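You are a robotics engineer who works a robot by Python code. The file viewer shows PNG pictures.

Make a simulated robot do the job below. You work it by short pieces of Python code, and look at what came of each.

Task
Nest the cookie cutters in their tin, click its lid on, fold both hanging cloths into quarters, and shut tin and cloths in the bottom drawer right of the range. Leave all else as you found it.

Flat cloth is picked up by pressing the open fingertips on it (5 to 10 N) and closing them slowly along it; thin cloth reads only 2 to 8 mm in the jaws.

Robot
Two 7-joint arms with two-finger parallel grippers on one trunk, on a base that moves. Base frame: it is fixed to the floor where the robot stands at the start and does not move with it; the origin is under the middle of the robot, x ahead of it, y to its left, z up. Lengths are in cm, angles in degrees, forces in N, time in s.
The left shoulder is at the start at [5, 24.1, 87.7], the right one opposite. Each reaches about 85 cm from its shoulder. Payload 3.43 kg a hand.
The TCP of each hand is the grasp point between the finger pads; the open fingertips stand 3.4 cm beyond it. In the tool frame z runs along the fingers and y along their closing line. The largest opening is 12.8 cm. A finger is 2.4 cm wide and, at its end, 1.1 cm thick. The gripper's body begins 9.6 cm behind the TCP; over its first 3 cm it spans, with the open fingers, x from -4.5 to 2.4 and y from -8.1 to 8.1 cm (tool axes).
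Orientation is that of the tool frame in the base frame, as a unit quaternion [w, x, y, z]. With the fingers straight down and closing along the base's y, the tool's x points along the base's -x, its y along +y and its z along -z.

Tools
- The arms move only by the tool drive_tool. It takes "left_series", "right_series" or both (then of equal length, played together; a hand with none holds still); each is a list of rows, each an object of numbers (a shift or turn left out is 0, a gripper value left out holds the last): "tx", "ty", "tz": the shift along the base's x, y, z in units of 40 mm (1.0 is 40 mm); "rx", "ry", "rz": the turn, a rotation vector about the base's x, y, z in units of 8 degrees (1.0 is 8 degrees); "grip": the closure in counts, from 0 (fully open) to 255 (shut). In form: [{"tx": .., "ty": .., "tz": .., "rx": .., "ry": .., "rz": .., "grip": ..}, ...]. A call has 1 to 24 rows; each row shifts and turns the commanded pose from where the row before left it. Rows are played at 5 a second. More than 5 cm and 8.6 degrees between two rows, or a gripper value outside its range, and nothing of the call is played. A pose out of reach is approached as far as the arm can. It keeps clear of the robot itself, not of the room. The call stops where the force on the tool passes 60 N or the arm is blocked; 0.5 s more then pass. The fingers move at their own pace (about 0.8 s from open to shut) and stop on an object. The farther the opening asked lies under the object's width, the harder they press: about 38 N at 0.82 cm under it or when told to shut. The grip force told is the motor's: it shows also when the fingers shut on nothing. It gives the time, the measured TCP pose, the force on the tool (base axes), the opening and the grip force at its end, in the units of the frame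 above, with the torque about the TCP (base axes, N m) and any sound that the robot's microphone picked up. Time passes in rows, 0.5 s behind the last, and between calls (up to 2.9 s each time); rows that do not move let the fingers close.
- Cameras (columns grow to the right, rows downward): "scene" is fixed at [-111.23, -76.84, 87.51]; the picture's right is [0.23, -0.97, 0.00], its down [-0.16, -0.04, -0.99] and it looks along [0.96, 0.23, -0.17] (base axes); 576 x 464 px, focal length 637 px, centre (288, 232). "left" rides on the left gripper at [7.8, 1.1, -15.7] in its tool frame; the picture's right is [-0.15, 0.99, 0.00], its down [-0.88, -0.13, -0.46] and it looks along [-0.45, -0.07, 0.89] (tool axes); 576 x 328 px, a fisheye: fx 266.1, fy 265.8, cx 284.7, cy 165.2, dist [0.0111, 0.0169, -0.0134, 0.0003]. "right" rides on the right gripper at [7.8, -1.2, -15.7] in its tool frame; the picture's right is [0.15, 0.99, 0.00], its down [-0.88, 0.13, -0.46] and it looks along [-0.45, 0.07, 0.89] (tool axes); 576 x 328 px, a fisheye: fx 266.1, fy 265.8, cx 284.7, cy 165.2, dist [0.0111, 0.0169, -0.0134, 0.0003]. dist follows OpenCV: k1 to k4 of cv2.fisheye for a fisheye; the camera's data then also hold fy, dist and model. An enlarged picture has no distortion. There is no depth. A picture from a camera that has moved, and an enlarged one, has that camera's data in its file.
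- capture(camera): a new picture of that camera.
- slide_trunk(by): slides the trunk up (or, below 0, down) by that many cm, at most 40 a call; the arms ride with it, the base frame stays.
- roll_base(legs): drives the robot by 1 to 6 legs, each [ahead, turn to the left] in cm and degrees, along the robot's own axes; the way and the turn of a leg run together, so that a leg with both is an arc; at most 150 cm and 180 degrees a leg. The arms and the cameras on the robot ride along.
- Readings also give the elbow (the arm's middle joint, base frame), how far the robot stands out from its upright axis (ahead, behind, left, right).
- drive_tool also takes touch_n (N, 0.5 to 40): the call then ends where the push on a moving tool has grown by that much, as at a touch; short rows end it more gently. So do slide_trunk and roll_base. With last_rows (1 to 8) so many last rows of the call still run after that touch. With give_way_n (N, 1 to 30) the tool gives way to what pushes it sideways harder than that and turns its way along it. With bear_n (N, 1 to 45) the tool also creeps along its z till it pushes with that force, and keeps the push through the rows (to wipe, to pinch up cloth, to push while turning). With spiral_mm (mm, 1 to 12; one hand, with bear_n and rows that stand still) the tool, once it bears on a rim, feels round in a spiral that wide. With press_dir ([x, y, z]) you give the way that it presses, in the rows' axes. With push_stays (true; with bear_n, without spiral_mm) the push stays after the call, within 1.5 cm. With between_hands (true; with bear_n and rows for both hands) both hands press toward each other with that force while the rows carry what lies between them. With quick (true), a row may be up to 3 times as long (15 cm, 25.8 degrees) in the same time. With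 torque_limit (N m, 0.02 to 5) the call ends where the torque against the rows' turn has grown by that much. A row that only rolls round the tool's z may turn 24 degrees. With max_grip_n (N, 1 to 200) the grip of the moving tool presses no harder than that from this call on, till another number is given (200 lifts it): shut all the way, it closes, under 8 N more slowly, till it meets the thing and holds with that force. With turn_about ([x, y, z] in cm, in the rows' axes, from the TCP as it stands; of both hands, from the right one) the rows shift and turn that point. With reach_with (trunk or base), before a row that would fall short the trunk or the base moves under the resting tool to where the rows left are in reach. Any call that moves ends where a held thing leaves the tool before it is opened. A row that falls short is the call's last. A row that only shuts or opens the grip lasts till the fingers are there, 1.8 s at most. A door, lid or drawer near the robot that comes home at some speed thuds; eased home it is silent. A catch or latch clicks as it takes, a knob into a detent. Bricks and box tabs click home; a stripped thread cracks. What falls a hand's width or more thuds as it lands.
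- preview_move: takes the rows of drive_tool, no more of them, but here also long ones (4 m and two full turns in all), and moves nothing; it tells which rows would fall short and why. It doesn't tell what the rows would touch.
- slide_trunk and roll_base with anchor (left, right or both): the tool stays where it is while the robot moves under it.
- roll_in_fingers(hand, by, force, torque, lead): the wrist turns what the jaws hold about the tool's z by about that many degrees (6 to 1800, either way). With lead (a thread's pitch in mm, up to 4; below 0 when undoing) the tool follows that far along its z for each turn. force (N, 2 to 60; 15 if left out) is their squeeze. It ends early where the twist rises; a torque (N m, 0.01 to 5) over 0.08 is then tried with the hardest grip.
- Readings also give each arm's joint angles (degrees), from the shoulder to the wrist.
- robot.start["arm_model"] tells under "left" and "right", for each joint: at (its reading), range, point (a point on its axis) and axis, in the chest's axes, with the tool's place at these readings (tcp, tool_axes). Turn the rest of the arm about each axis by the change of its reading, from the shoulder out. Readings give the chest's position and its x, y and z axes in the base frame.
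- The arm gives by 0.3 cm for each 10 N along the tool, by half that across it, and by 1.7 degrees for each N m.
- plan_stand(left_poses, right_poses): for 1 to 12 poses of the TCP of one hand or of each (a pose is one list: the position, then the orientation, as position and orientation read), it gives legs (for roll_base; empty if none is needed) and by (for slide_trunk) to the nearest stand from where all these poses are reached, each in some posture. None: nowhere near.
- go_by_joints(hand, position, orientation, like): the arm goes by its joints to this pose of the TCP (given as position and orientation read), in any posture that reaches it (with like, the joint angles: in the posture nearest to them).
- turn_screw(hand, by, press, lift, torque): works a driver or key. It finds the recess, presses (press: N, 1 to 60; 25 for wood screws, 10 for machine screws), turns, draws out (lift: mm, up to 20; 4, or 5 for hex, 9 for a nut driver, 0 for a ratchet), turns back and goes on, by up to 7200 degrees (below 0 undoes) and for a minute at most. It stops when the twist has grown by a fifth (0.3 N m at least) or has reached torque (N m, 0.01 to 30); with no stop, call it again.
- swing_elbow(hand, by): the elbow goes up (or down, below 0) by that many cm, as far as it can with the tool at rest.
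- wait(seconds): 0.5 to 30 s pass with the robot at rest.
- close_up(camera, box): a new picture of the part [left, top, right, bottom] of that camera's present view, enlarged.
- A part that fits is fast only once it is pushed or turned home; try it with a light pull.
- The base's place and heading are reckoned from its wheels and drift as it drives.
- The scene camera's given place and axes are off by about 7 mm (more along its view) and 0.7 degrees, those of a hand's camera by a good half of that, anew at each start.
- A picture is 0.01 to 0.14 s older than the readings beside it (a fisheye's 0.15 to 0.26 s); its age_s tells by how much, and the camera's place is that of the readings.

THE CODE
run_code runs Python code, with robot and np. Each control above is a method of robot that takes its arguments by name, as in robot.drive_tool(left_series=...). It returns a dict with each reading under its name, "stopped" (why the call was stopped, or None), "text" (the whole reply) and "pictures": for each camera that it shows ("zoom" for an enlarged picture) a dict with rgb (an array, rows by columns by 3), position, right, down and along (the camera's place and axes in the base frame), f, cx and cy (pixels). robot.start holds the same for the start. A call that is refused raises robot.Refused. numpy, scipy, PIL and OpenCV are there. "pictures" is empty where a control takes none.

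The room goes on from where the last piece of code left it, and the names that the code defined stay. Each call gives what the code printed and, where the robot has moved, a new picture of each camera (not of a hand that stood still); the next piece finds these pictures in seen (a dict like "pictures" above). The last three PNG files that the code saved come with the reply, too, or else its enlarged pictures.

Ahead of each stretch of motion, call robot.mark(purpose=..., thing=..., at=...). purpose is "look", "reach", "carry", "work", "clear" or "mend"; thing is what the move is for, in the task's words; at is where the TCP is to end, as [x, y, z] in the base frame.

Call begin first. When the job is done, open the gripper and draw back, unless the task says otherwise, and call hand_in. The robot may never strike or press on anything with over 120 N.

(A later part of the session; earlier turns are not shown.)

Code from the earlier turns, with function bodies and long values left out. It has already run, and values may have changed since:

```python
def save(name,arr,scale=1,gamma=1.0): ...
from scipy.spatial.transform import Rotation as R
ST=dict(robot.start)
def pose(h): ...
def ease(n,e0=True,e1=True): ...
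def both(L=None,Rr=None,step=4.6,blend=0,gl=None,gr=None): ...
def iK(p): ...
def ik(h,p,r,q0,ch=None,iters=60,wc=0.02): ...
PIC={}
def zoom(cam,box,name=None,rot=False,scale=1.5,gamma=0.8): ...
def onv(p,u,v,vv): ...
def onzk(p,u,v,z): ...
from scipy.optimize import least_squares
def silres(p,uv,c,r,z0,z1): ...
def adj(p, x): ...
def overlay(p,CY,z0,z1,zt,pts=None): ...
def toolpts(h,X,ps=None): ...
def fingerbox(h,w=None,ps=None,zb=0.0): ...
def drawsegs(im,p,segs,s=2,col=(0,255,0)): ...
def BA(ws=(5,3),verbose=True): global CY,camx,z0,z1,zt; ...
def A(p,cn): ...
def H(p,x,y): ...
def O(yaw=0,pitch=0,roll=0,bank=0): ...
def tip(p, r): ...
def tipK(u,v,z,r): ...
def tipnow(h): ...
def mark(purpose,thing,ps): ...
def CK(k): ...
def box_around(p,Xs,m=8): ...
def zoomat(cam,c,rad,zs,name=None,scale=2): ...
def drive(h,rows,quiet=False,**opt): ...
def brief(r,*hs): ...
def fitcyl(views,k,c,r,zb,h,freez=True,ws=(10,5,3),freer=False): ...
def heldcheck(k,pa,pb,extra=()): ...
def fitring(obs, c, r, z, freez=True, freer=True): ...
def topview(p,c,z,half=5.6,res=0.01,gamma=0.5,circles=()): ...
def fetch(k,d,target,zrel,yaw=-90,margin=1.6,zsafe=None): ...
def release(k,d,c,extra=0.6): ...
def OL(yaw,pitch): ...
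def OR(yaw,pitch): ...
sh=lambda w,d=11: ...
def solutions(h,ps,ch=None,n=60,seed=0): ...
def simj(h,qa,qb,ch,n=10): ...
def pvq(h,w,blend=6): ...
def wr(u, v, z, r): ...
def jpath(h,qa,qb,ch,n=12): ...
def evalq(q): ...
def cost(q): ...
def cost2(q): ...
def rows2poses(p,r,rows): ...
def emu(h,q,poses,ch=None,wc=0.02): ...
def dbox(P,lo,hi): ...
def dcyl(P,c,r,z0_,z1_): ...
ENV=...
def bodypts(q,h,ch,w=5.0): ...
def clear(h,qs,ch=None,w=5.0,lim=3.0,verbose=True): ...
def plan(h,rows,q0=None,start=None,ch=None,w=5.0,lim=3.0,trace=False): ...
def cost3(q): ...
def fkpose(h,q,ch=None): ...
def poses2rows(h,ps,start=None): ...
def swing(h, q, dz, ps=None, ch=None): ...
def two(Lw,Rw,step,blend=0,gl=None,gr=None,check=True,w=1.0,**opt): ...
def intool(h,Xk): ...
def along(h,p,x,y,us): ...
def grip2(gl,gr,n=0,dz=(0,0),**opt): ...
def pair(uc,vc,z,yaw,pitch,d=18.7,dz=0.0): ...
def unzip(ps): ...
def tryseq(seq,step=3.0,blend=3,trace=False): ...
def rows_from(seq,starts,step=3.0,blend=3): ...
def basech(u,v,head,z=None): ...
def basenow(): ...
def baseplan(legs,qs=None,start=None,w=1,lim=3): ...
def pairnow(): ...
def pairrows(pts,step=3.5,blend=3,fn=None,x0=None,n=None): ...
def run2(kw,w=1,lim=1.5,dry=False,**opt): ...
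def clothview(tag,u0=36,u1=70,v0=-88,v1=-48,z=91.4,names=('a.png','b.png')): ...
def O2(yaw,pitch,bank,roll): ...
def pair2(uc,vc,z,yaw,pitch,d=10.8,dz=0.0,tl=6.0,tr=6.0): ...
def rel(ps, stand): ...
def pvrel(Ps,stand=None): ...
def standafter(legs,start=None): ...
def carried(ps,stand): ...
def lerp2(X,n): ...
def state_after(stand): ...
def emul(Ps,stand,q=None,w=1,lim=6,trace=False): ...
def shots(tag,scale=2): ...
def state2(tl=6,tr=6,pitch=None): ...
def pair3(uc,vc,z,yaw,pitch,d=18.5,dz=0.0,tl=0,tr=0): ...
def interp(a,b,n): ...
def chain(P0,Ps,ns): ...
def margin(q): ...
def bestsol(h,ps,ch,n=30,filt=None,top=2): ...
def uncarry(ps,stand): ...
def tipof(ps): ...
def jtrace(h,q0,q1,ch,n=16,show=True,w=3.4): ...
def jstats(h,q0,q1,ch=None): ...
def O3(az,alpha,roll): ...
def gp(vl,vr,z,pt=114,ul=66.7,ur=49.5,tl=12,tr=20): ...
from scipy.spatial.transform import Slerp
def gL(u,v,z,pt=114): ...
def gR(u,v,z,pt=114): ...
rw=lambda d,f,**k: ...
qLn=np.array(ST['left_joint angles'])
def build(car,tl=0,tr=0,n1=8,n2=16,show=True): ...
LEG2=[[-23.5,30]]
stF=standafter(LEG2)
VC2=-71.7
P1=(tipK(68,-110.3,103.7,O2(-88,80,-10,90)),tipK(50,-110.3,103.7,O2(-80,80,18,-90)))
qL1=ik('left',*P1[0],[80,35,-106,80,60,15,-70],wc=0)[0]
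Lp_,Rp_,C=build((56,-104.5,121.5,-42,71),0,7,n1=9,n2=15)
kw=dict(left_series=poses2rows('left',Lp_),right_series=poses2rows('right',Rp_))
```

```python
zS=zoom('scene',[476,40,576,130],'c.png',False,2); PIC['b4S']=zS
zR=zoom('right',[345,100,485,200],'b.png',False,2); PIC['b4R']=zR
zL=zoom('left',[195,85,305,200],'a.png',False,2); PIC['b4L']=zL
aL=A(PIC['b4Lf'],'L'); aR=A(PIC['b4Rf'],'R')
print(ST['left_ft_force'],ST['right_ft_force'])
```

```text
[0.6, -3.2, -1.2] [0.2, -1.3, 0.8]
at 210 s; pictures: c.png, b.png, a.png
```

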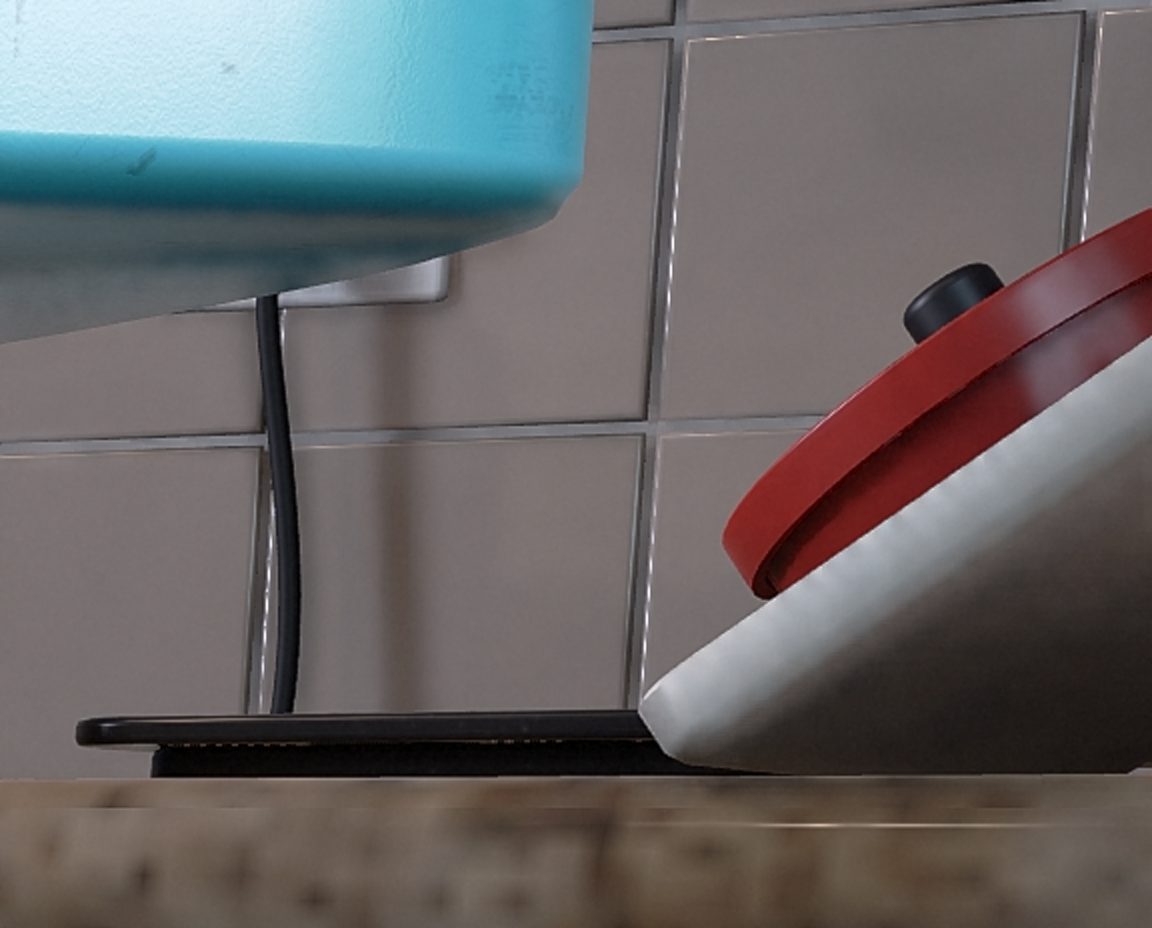

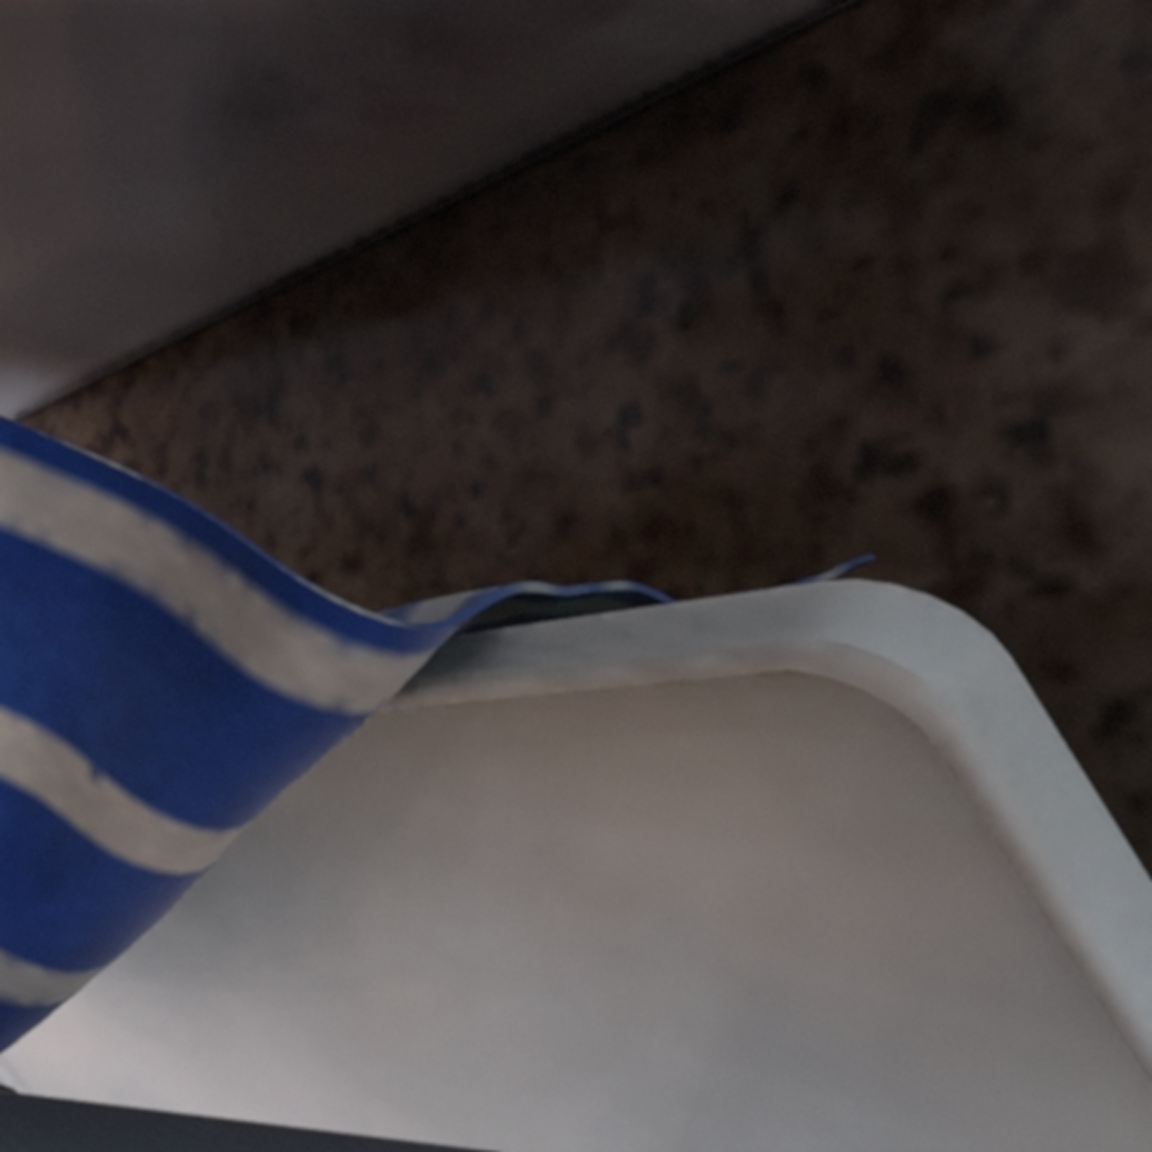

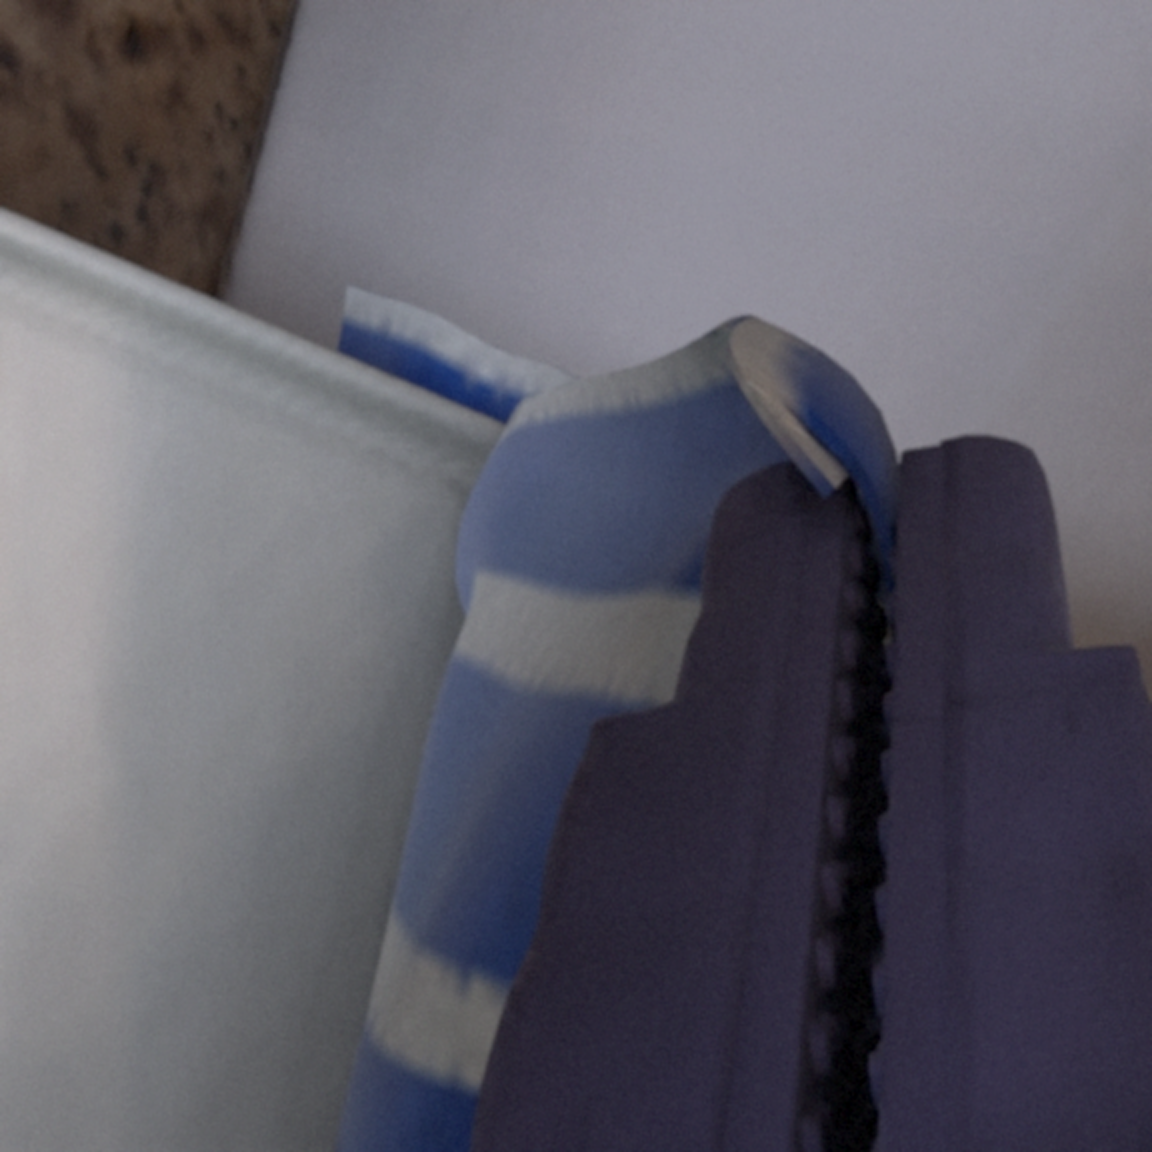

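```python
def rayK(p,x,y):
    X1=onzk(*H(p,x,y),0.0); X2=onzk(*H(p,x,y),200.0); d=(X2-X1)/np.linalg.norm(X2-X1); return X1,d
def linedist(o,d,a_,b_):
    e=(b_-a_)/np.linalg.norm(b_-a_); n_=np.cross(d,e); return (a_-o)@n_/np.linalg.norm(n_)
TW,TL_=28.2,34.5
def traycorn(x):
    Rm=R.from_rotvec(x[3:]); return {k:x[:3]+Rm.apply([su*TW/2,sv*TL_/2,0]) for k,(su,sv) in dict(FL=(-1,1),FR=(-1,-1),BR=(1,-1),BL=(1,1)).items()}
ED=dict(front=('FL','FR'),right=('FR','BR'),back=('BR','BL'),left=('BL','FL'))
def fittray(obs,x0):
    rs=[(e,rayK(p,x,y)) for e,p,x,y in obs]
    f=lambda x:[linedist(o,d,*[traycorn(x)[k] for k in ED[e]]) for e,(o,d) in rs]
    s=least_squares(f,x0); return s.x,np.round(s.fun,2)
zR_=A(PIC['b4R'],'R'); zL_=A(PIC['b4L'],'L')
obs=[('back',aL,75,87),('back',aL,250,153),('back',zL_,0,208),('back',zL_,490,418),('left',aL,38,100),('left',aL,5,155),('front',aL,50,632),('front',aL,105,650),
     ('right',zR_,480,628),('right',zR_,780,585),('front',zR_,1030,685),('front',zR_,1150,880),('front',aR,1025,540),('front',aR,1050,650)]
x,res=fittray(obs,[58,-97,103,-0.6,0,0]); print(res); print(np.degrees(x[3:]).round(1),{k:v.round(1).tolist() for k,v in traycorn(x).items()})
obs2=obs+[('front',PIC['b4S'],700,658),('front',PIC['b4S'],1150,342)]
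x,res=fittray(obs2,x); print(res); print(np.degrees(x[3:]).round(1),{k:v.round(1).tolist() for k,v in traycorn(x).items()})
XT=x
print('before: ',onzk(*H(A(PIC['b1Lf'],'L'),262,268),93).round(1))
save('a.png',PIC['b4Lf']['rgb'],2,0.8)
zz=zoom('left',[0,20,130,230],'b.png',False,2)
```

```text
[ 0.02  0.08 -0.06 -0.02 -0.08  0.09  0.06 -0.06  0.08 -0.07  0.01 -0.   -0.1   0.12]
[-36.9  -4.9  -1.2] {'FL': [41.3, -81.6, 92.4], 'FR': [39.7, -109.2, 113.1], 'BR': [67.8, -109.0, 115.5], 'BL': [69.4, -81.5, 94.9]}
[ 0.19  0.02 -0.26 -0.34  0.01  0.28  0.63  0.43  0.25  0.03 -0.1  -0.17 -0.51 -0.59 -0.31 -0.83]
[-39.5  -7.4  -0.4] {'FL': [41.4, -82.6, 91.0], 'FR': [39.7, -109.2, 112.9], 'BR': [67.6, -108.2, 116.3], 'BL': [69.3, -81.5, 94.5]}
before:  [ 72.1 -85.8  93. ]
at 210 s; pictures: a.png, b.png
```

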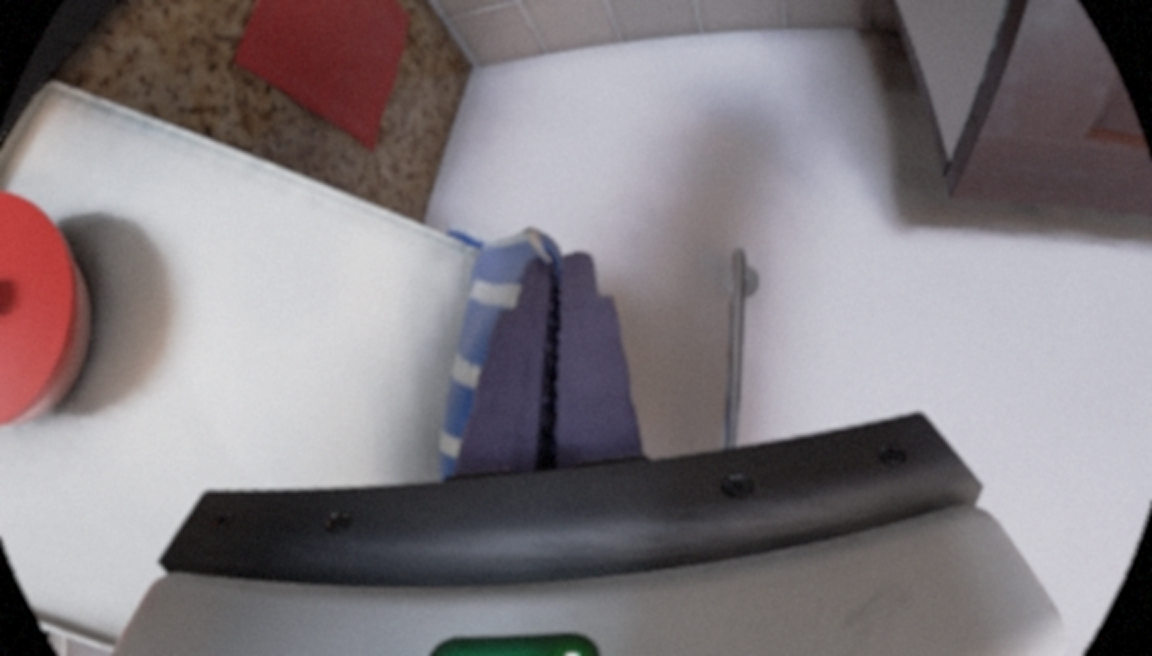

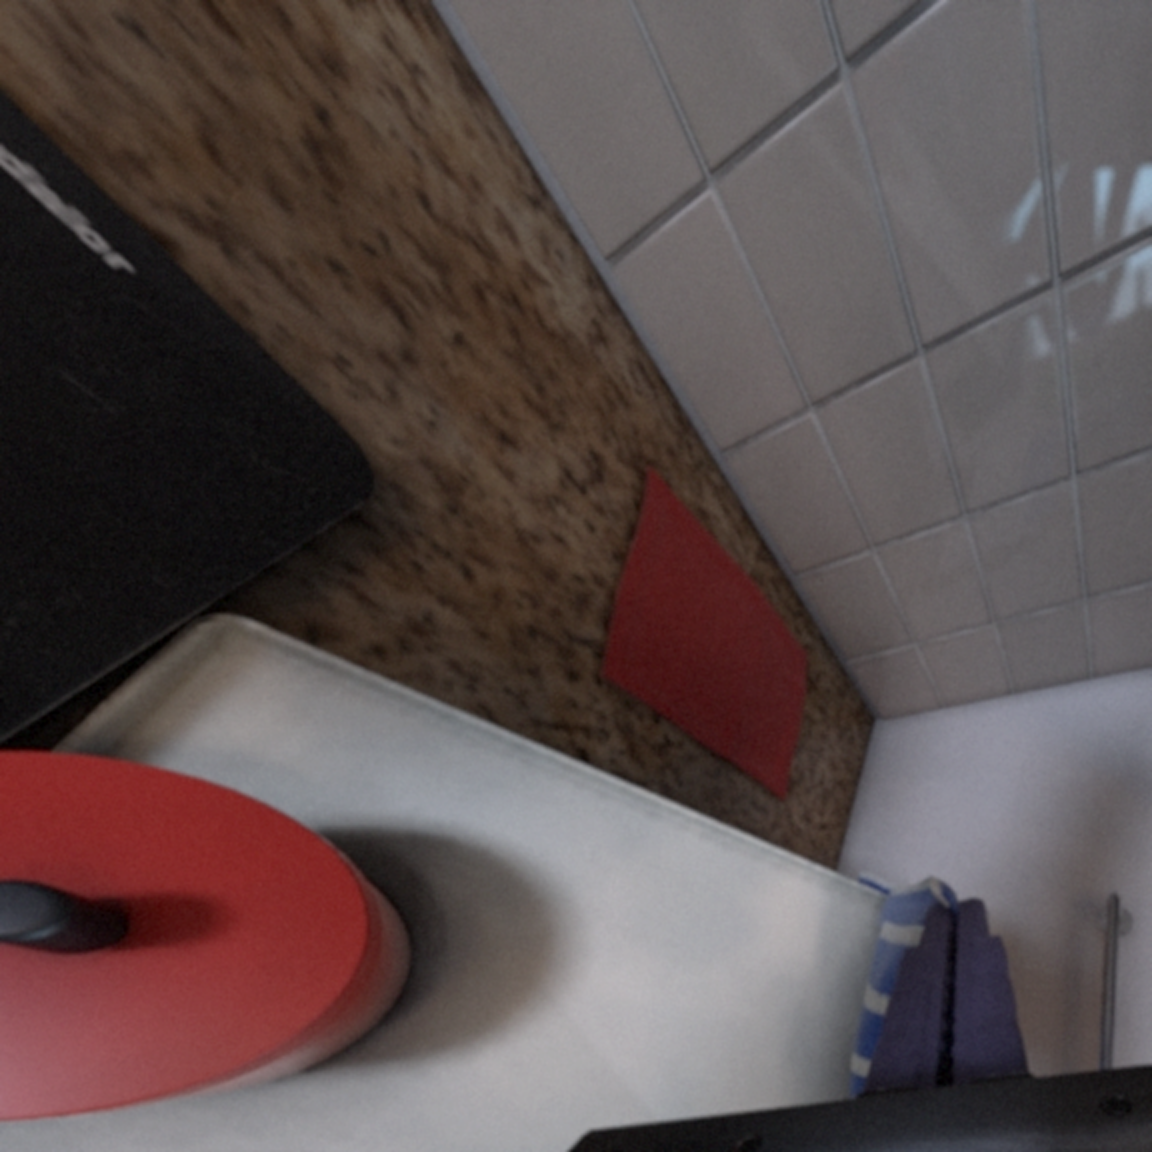

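```python
now=robot.capture(camera='scene')['pictures']['scene']['rgb']
olds=[k for k in PIC if k.endswith('S') and PIC[k]['rgb'].shape==now.shape and abs(PIC[k]['f']-637)<2]; print(olds)
im=np.vstack([PIC[olds[-1]]['rgb'][85:135,440:576],now[85:135,440:576]]); save('a.png',im,8,0.7)
def fit2(obs,x0):
    rs=[(e,rayK(p,x,y)) for e,p,x,y in obs]
    f=lambda x:[linedist(o,d,*[traycorn(x)[k] for k in ED[e]]) for e,(o,d) in rs]+[2*(traycorn(x)[k][2]-92.8) for k in('FL','BL')]
    s=least_squares(f,x0); return s.x,np.round(s.fun,2)
x,res=fit2(obs,XT); print(res); print(np.degrees(x[3:]).round(1),{k:v.round(1).tolist() for k,v in traycorn(x).items()})
print('cloth at rim (right cam)',[onv(*H(zR_,px,py),-109).round(1) for px,py in((400,695),(460,630),(670,598),(875,557))])
```

```text
['1S', '2S']
[ 0.61  0.57  0.35  0.33 -0.2  -0.1   0.26  0.27 -0.02 -0.13  0.38  0.37  0.24  0.43 -0.31  0.42]
[-34.8  -0.5  -1.1] {'FL': [41.3, -81.0, 92.6], 'FR': [40.6, -109.4, 112.3], 'BR': [68.8, -109.8, 112.7], 'BL': [69.5, -81.4, 93.0]}
cloth at rim (right cam) [array([  50.4, -109. ,  108.7]), array([  42.2, -109. ,  116.1]), array([  40.6, -109. ,  115.3]), array([  38.7, -109. ,  115.5])]
at 210 s; pictures: a.png
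```

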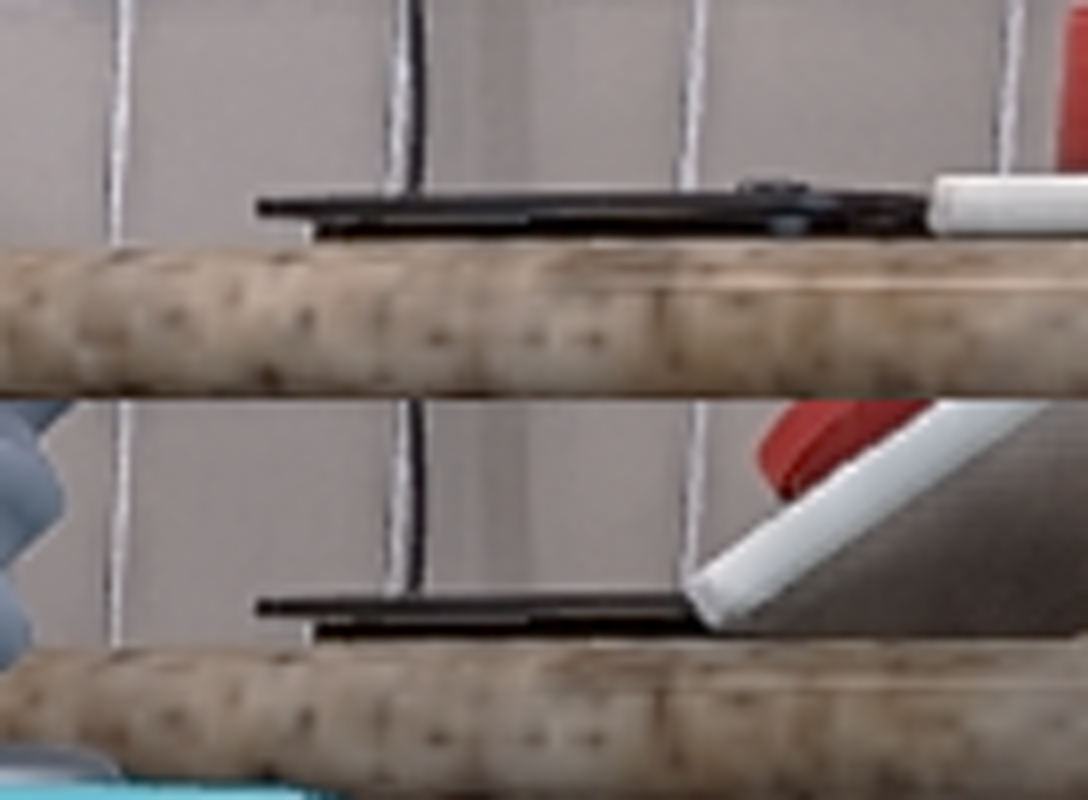

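```python
o=emu('left',qLn,Lp_,None,0.003)
hook=np.array([65,-109.6,112.5]); L0_=np.linalg.norm(tipof(Lp_[-1])-hook); print('length',L0_)
for i,(p,pr_,x) in enumerate(zip(Lp_,Rp_,o)):
    t=tipof(p); ths=np.radians(np.linspace(0,36,145)); rim=np.stack([np.full_like(ths,65),-82.2-34.3*np.cos(ths)+1.5*np.sin(ths),91.3+34.3*np.sin(ths)+1.5*np.cos(ths)],1)
    dd=np.linalg.norm(rim-t,axis=1); k=np.argmax(dd<=L0_+0.05)
    print(i,t.round(1),tipof(pr_).round(1),x[0].round(0),'tilt',round(np.degrees(ths[k]),1),round(dd[0],1))
```

```text
length 15.358234585616385
0 [  67.1 -119.3  112.4] [  49.4 -119.3  112. ] [  74.   20. -100.   49.   54.   52.  -61.] tilt 8.0 20.0
1 [  67.2 -119.   111.9] [  49.5 -119.   111.5] [  75.   23. -101.   53.   54.   48.  -61.] tilt 7.0 19.4
2 [  67.4 -118.4  111. ] [  49.7 -118.4  110.7] [  77.   26. -103.   58.   53.   44.  -60.] tilt 5.5 18.5
3 [  67.6 -117.6  110.1] [  49.8 -117.6  109.8] [  78.   29. -104.   62.   53.   39.  -59.] tilt 3.7 17.5
4 [  67.8 -116.6  109. ] [  49.9 -116.6  108.8] [  80.   32. -106.   67.   53.   35.  -58.] tilt 1.8 16.4
5 [  67.9 -115.4  107.8] [  50.1 -115.4  107.6] [  82.   35. -107.   71.   52.   31.  -57.] tilt 0.0 15.3
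6 [  68.  -113.9  106.5] [  50.1 -113.9  106.4] [  84.   38. -109.   76.   52.   27.  -56.] tilt 0.0 14.3
7 [  68.  -112.4  105.2] [  50.  -112.4  105.2] [  85.   41. -111.   81.   51.   23.  -54.] tilt 0.0 13.4
8 [  67.2 -111.6  104.5] [  49.2 -112.2  104.5] [  89.   42. -113.   86.   52.   16.  -51.] tilt 0.0 12.9
9 [  66.2 -111.5  104.4] [  48.2 -112.7  104.4] [  92.   42. -114.   89.   53.   11.  -48.] tilt 0.0 12.7
10 [  65.1 -111.5  104.5] [  47.  -113.6  104.5] [  95.   42. -115.   92.   54.    5.  -45.] tilt 0.0 12.7
11 [  63.8 -111.6  105. ] [  45.9 -114.8  105. ] [  98.   41. -115.   96.   57.   -2.  -43.] tilt 0.0 13.2
12 [  62.7 -111.5  105.5] [  45.  -115.7  105.5] [  99.   41. -111.   99.   58.  -12.  -41.] tilt 0.0 13.9
13 [  61.9 -111.   106.2] [  44.3 -116.3  106.2] [  99.   41. -107.  103.   57.  -21.  -37.] tilt 0.0 14.8
14 [  61.3 -110.3  106.9] [  44.  -116.6  106.9] [  99.   40. -104.  106.   55.  -30.  -32.] tilt 1.0 15.9
15 [  60.9 -109.3  107.9] [  44.  -116.7  107.9] [ 101.   40. -102.  110.   53.  -39.  -26.] tilt 3.5 17.2
16 [  60.8 -108.2  109. ] [  44.3 -116.6  109. ] [ 103.   39. -101.  113.   51.  -47.  -21.] tilt 6.2 18.7
17 [  60.9 -106.8  110.4] [  44.8 -116.3  110.4] [ 105.   38. -100.  117.   50.  -55.  -15.] tilt 9.8 20.5
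18 [  61.1 -105.3  112. ] [  45.6 -115.8  112. ] [107.  38. -99. 120.  48. -63. -10.] tilt 13.8 22.6
19 [  61.4 -103.6  113.9] [  46.5 -115.   113.9] [109.  37. -98. 124.  47. -71.  -4.] tilt 18.2 25.0
20 [  61.8 -101.8  116.1] [  47.5 -114.1  116.1] [111.  36. -98. 127.  45. -79.   1.] tilt 23.2 27.7
21 [ 62.1 -99.8 118.6] [  48.5 -113.   118.6] [114.  35. -97. 131.  43. -87.   6.] tilt 28.8 30.8
22 [ 62.3 -98.2 120.5] [  49.3 -112.1  120.5] [116.  35. -97. 133.  42. -93.  10.] tilt 33.0 33.3
23 [ 62.4 -97.4 121.5] [  49.6 -111.6  121.5] [117.  34. -97. 134.  42. -96.  12.] tilt 35.0 34.6
at 210 s; pictures: none, as the robot has not moved
```

```python
def at_idx(Ps,s):
    i=int(np.floor(s)); i=min(i,len(Ps)-2); t=s-i; a_,b_=Ps[i],Ps[i+1]
    return (a_[0]+(b_[0]-a_[0])*t,Slerp([0,1],R.concatenate([a_[1],b_[1]]))(t))
ss=np.concatenate([np.linspace(23,17,10)[1:],np.linspace(17,12.5,10)[1:]])
LB=[at_idx(Lp_,s) for s in ss]; RB=[at_idx(Rp_,s) for s in ss]
mark('mend','tray',LB[-1])
kw=dict(left_series=poses2rows('left',LB),right_series=poses2rows('right',RB))
r=run2(kw,w=0.3,lim=3)
shots('b5'); zS=zoom('scene',[476,60,576,140],'c.png',False,2)
```

```text
left 18 rows; max err 0.0 0.0 end q [  95.   42. -104.  101.   60.  -19.  -44.] elbow [ 68. -58. 124.]
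   left close: {('elbow', 'upper'): (2.6, 0)}
right 18 rows; max err 0.0 0.0 end q [ 11.  11. -40. 133. -41. -79. -46.] elbow [  6. -98.  93.]
   right close: {}
  -> every row is in reach
t 213.7 stopped: None {}
  left tip [  62.34 -111.22  105.87] F [-0.4, -2.5, -1.0] T [-0.02, -0.11, -0.19] open 0.25 gf 37.8 elb [ 68. -58. 125.] j [96, 42, -106, 101, 58, -18, -42]
  right tip [  44.65 -116.    105.84] F [-1.0, -2.0, -0.2] T [-0.19, 0.0, 0.21] open 0.18 gf 38.1 elb [  6. -98.  93.] j [11, 11, -40, 132, -41, -79, -46]
   {'stops so far': 1}
at 214 s; pictures: scene, right, left, a.png, b.png, c.png
```

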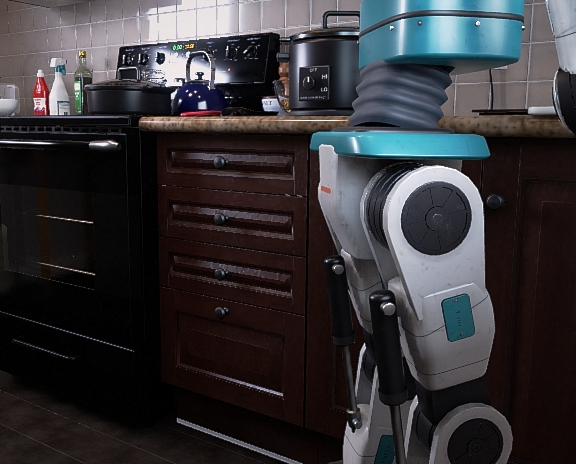

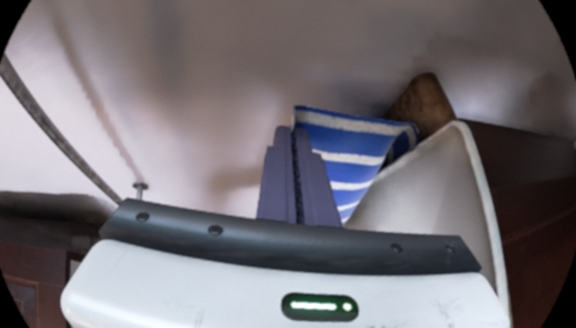

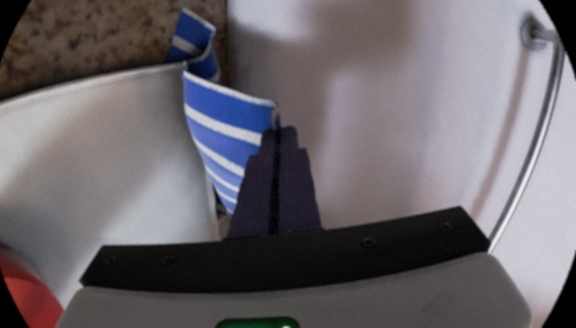

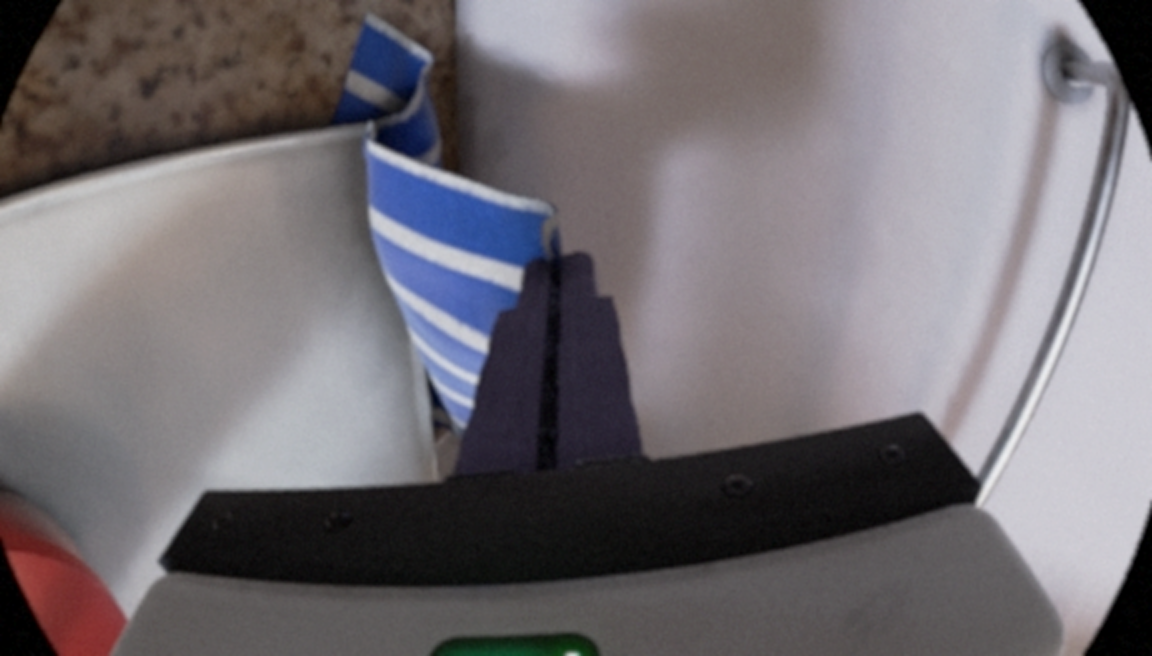

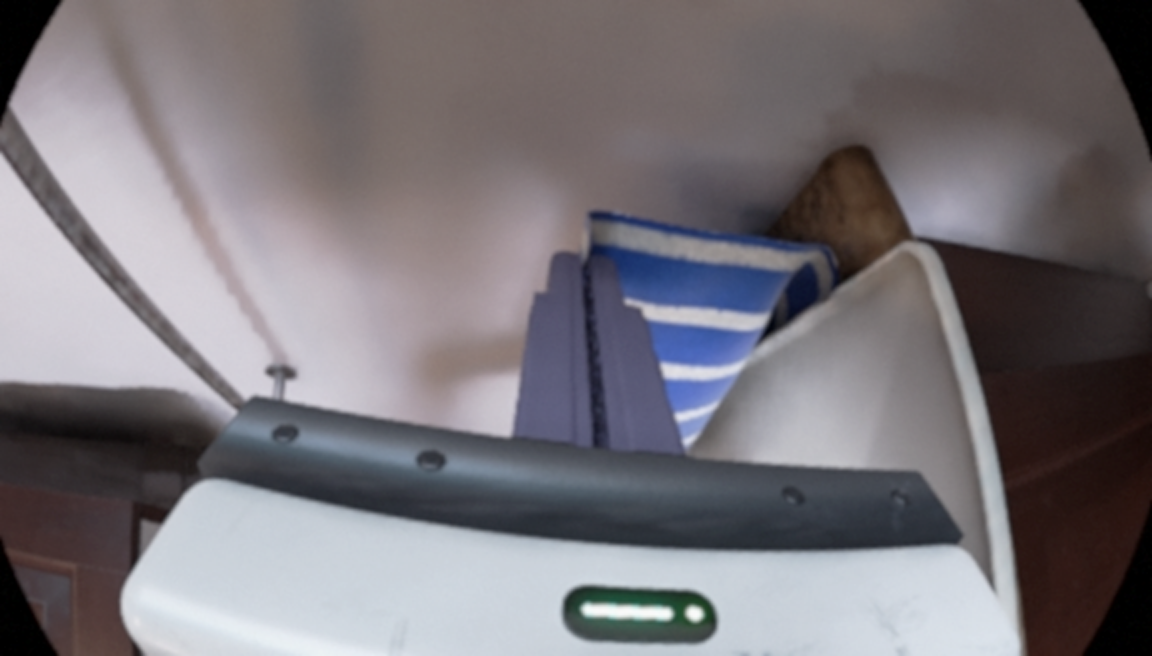

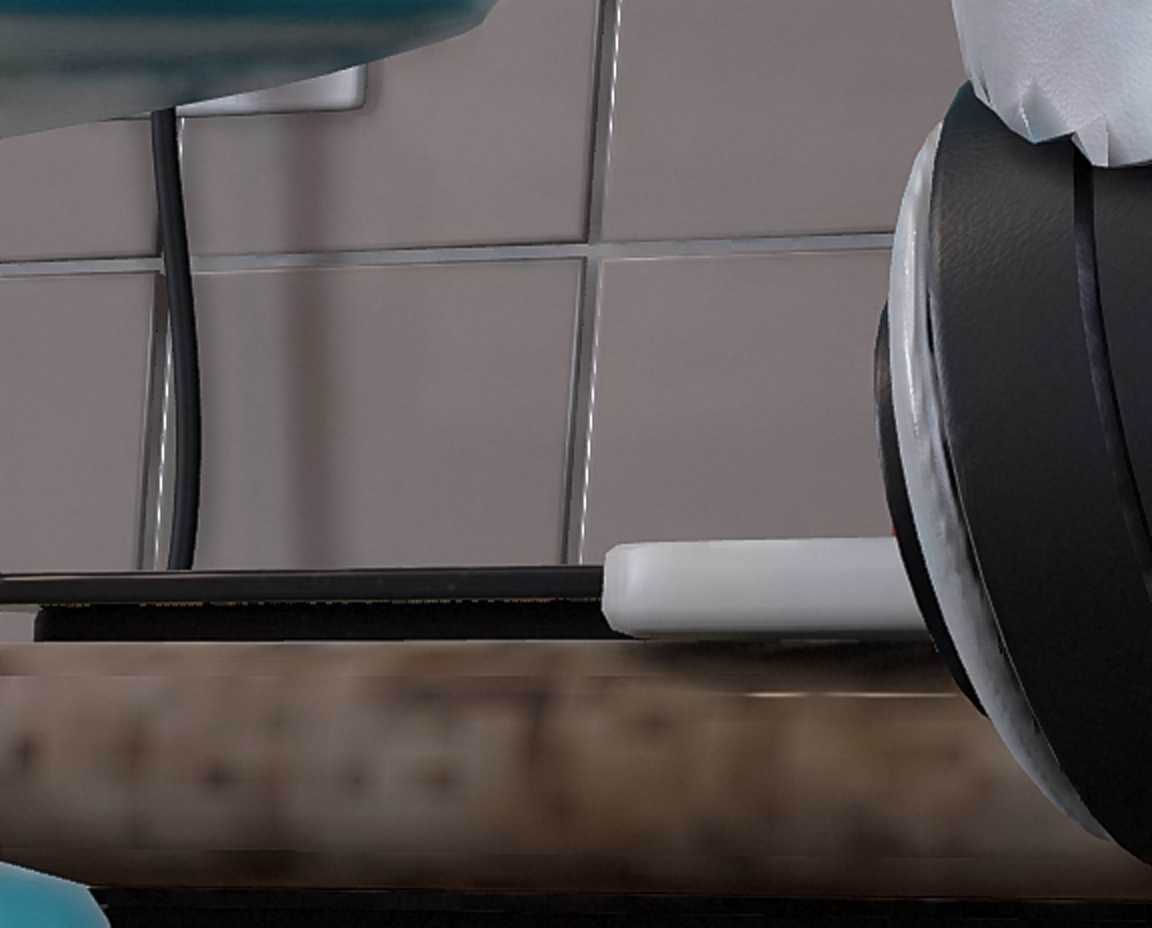

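```python
zL=zoom('left',[155,0,235,110],'a.png',False,2); PIC['b5L']=zL
zL2=zoom('left',[172,50,208,90],'c.png',False,2); PIC['b5L2']=zL2
zR=zoom('right',[355,95,480,200],'b.png',False,2); PIC['b5R']=zR
aL=A(PIC['b5Lf'],'L'); aR=A(PIC['b5Rf'],'R')
print('tray back edge',[onzk(*H(aL,x,y),93).round(1) for x,y in((5,203),(200,148),(365,123))],'right edge',[onzk(*H(aL,x,y),93).round(1) for x,y in((425,380),(437,470))],[onzk(*H(aR,x,y),93).round(1) for x,y in((900,243),(800,315))],'front',[onzk(*H(aR,x,y),93).round(1) for x,y in((945,265),(1000,450),(1025,640))])
print('cloth corner',onzk(*H(aL,368,15),91.4).round(1))
```

```text
tray back edge [array([ 69.1, -96. ,  93. ]), array([  68.6, -104.3,   93. ]), array([  67.9, -113.6,   93. ])] right edge [array([  50.9, -115.8,   93. ]), array([  42.9, -115.4,   93. ])] [array([  39.6, -115.5,   93. ]), array([  47.4, -116.1,   93. ])] front [array([  37.9, -113.5,   93. ]), array([  38.3, -106.2,   93. ]), array([ 38.6, -99.1,  93. ])]
cloth corner [  73.8 -115.8   91.4]
at 214 s; pictures: a.png, c.png, b.png
```

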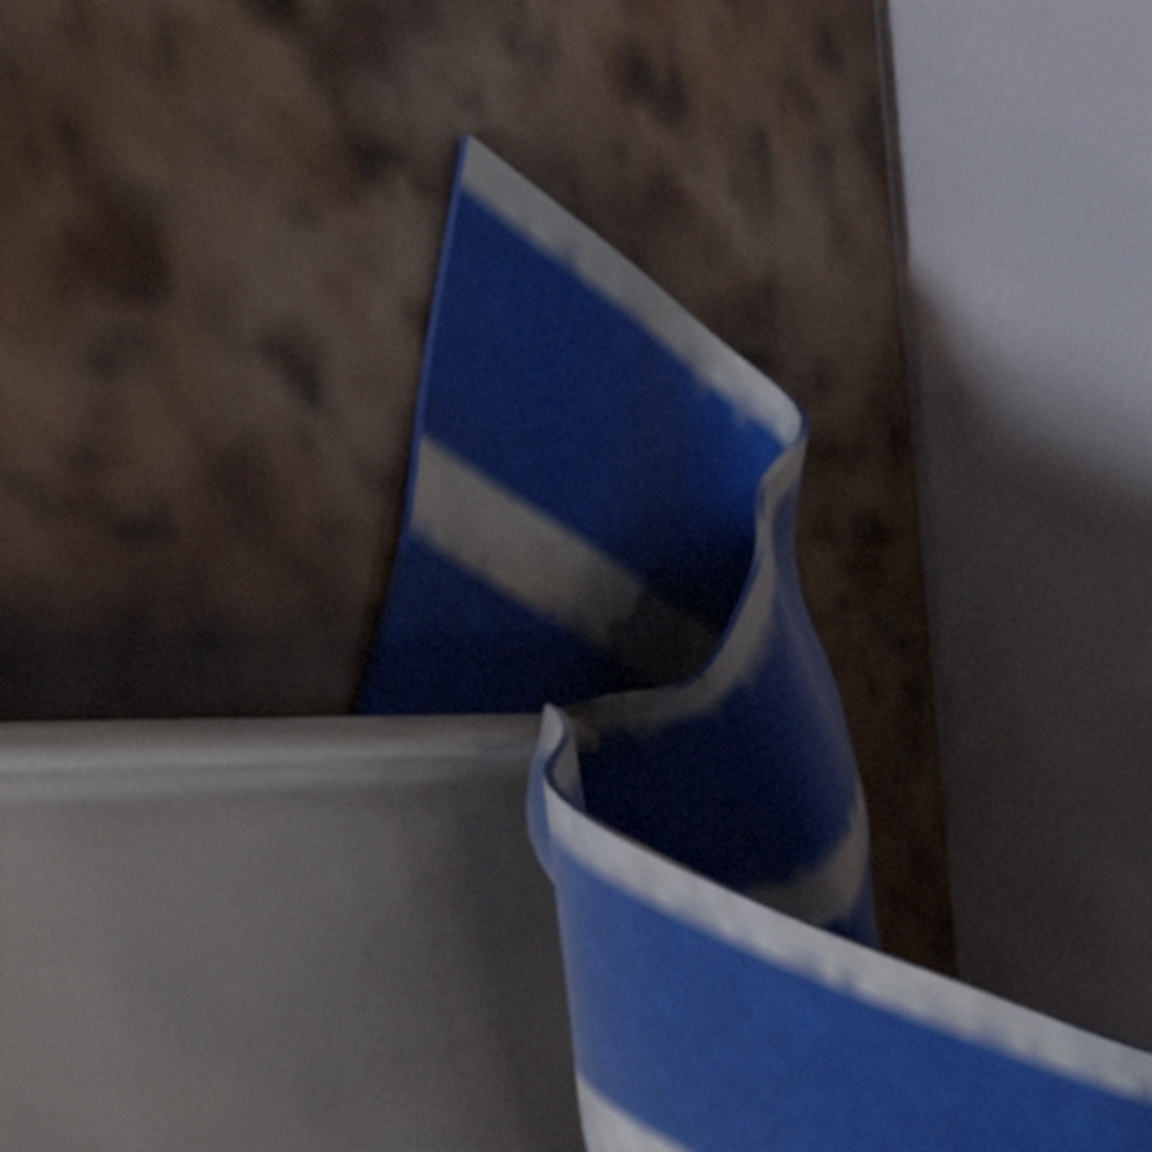

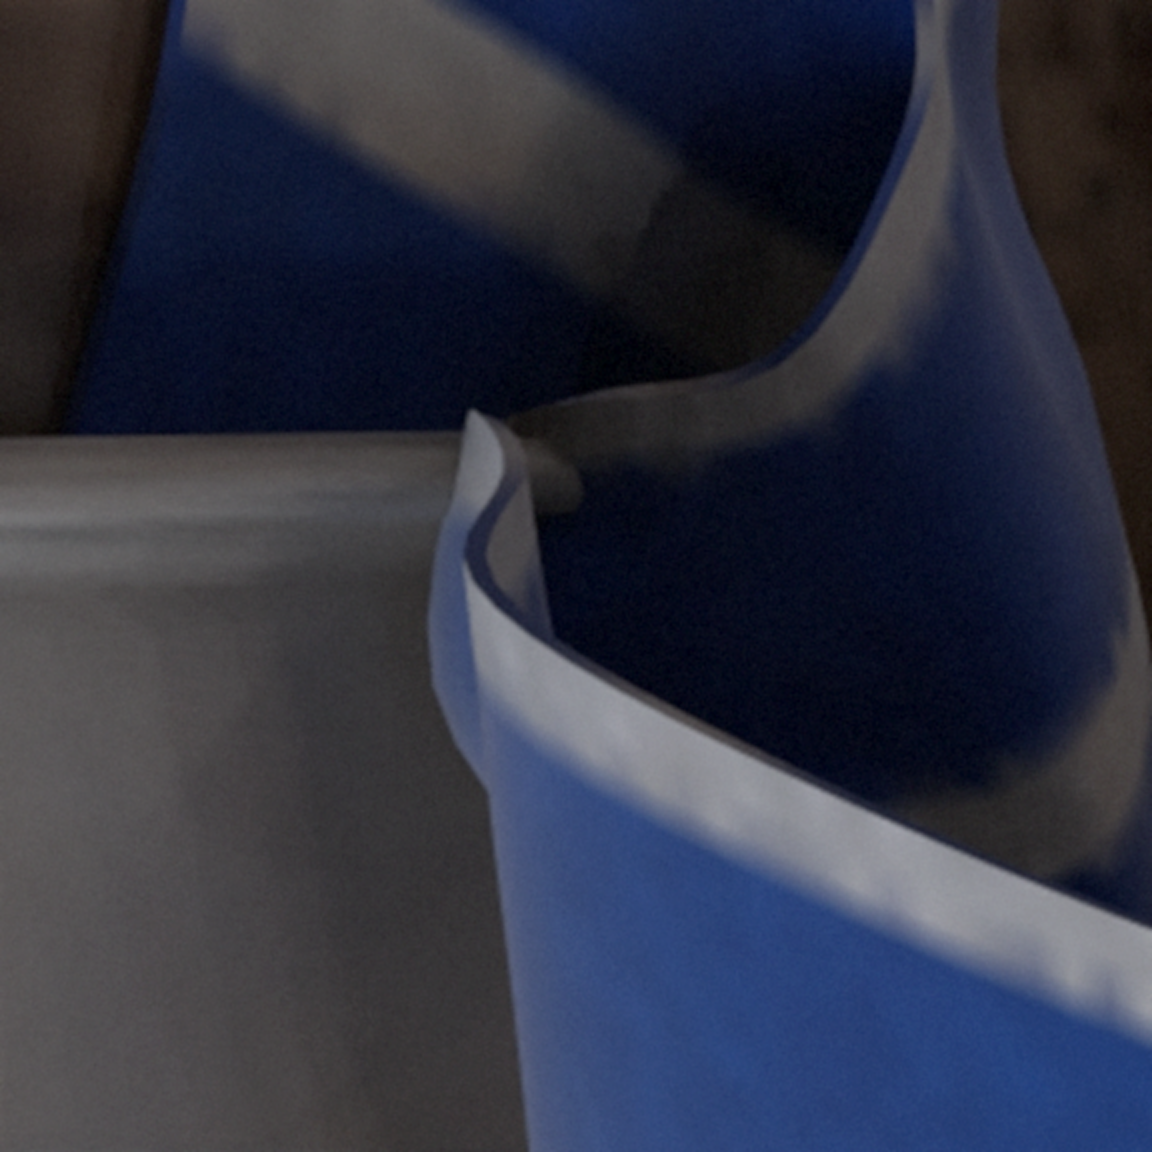

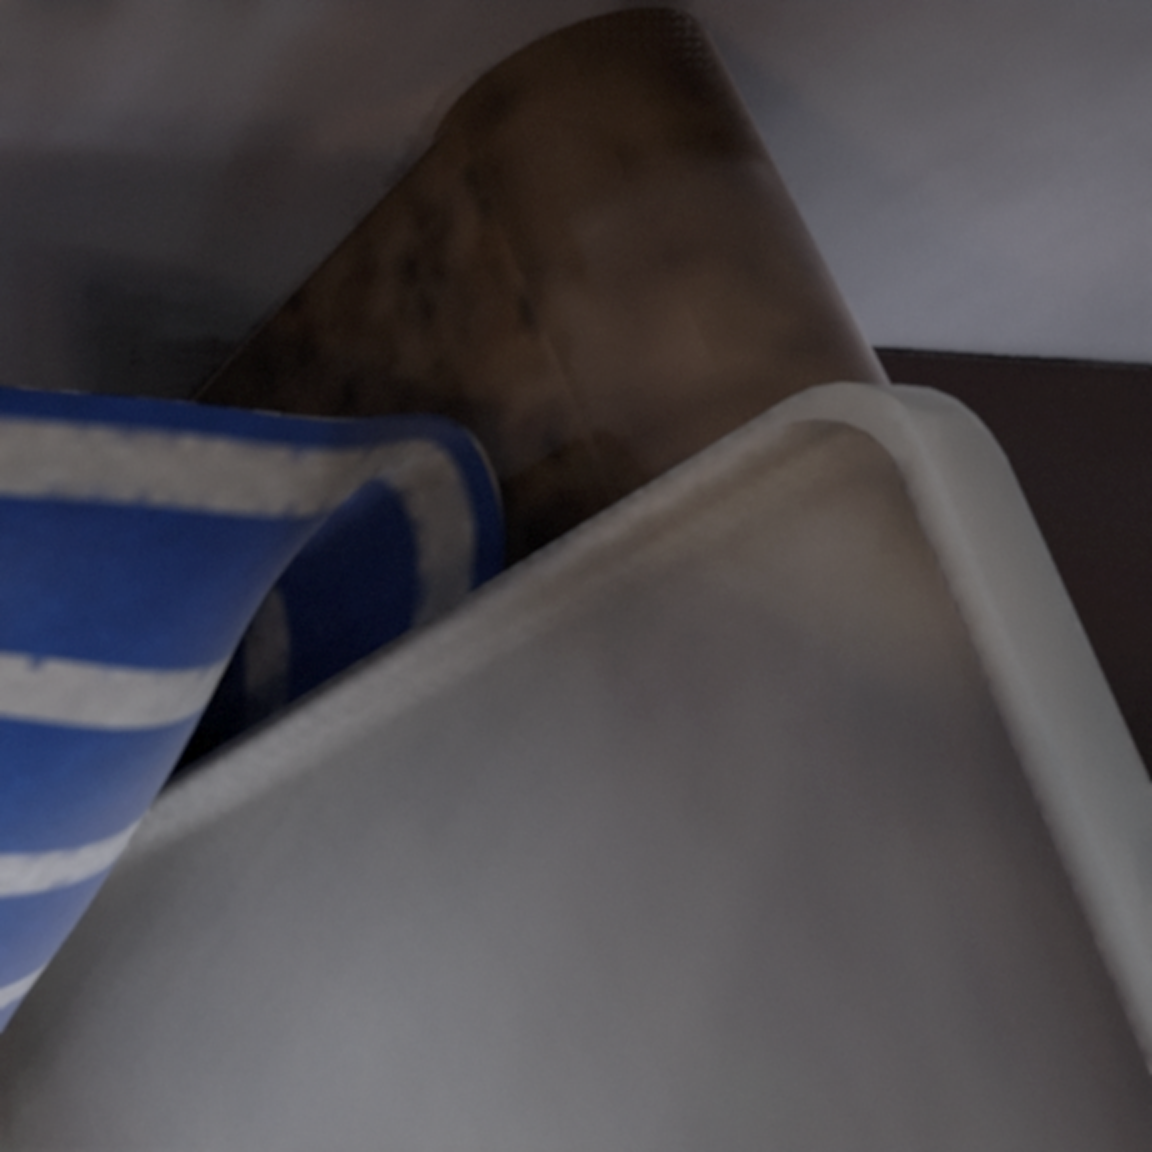

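```python
def desc(h):
    p,rr=pose(h); z=iK(rr.apply([0,0,1])); y=iK(rr.apply([0,1,0])); x=iK(rr.apply([1,0,0]))
    return dict(tip=tipnow(h).round(1).tolist(),az=round(np.degrees(np.arctan2(z[1],z[0]))),pitch=round(np.degrees(np.arccos(-z[2]))),xz=round(float(x[2]),2))
print(desc('left'),desc('right'))
Lw=[tipK(70,-117.5,104,O(-75,72,90)),tipK(74.5,-119.5,104.5,O(-62,72,90)),tipK(76,-120,108,O(-60,72,90))]
Rw=[tipK(52.5,-118.5,104,O(-55,76,-90)),tipK(57,-119.5,104.5,O(-52,76,-90)),tipK(58.5,-120,108,O(-52,76,-90))]
kw=both(Lw,Rw,step=1.6,blend=1.5); print(len(kw['left_series']))
ENV['tin0']=ENV['tin']
run2(kw,w=0.3,lim=4,dry=True)
```

```text
{'tip': [62.3, -111.2, 105.9], 'az': -92, 'pitch': 63, 'xz': -0.16} {'tip': [44.7, -116.0, 105.8], 'az': -53, 'pitch': 78, 'xz': -0.04}
16
left 16 rows; max err 0.0 0.0 end q [ 77.  22. -81.  76.  17. -41. -24.] elbow [ 65. -68. 116.]
   left close: {('fingers', 'wall'): (2.4, 15)}
right 16 rows; max err 0.0 0.0 end q [ 33.  -1. -38. 103. -33. -74. -47.] elbow [  18. -101.   97.]
   right close: {('fingers', 'wall'): (2.3, 15)}
  -> every row is in reach
at 214 s; pictures: scene
```

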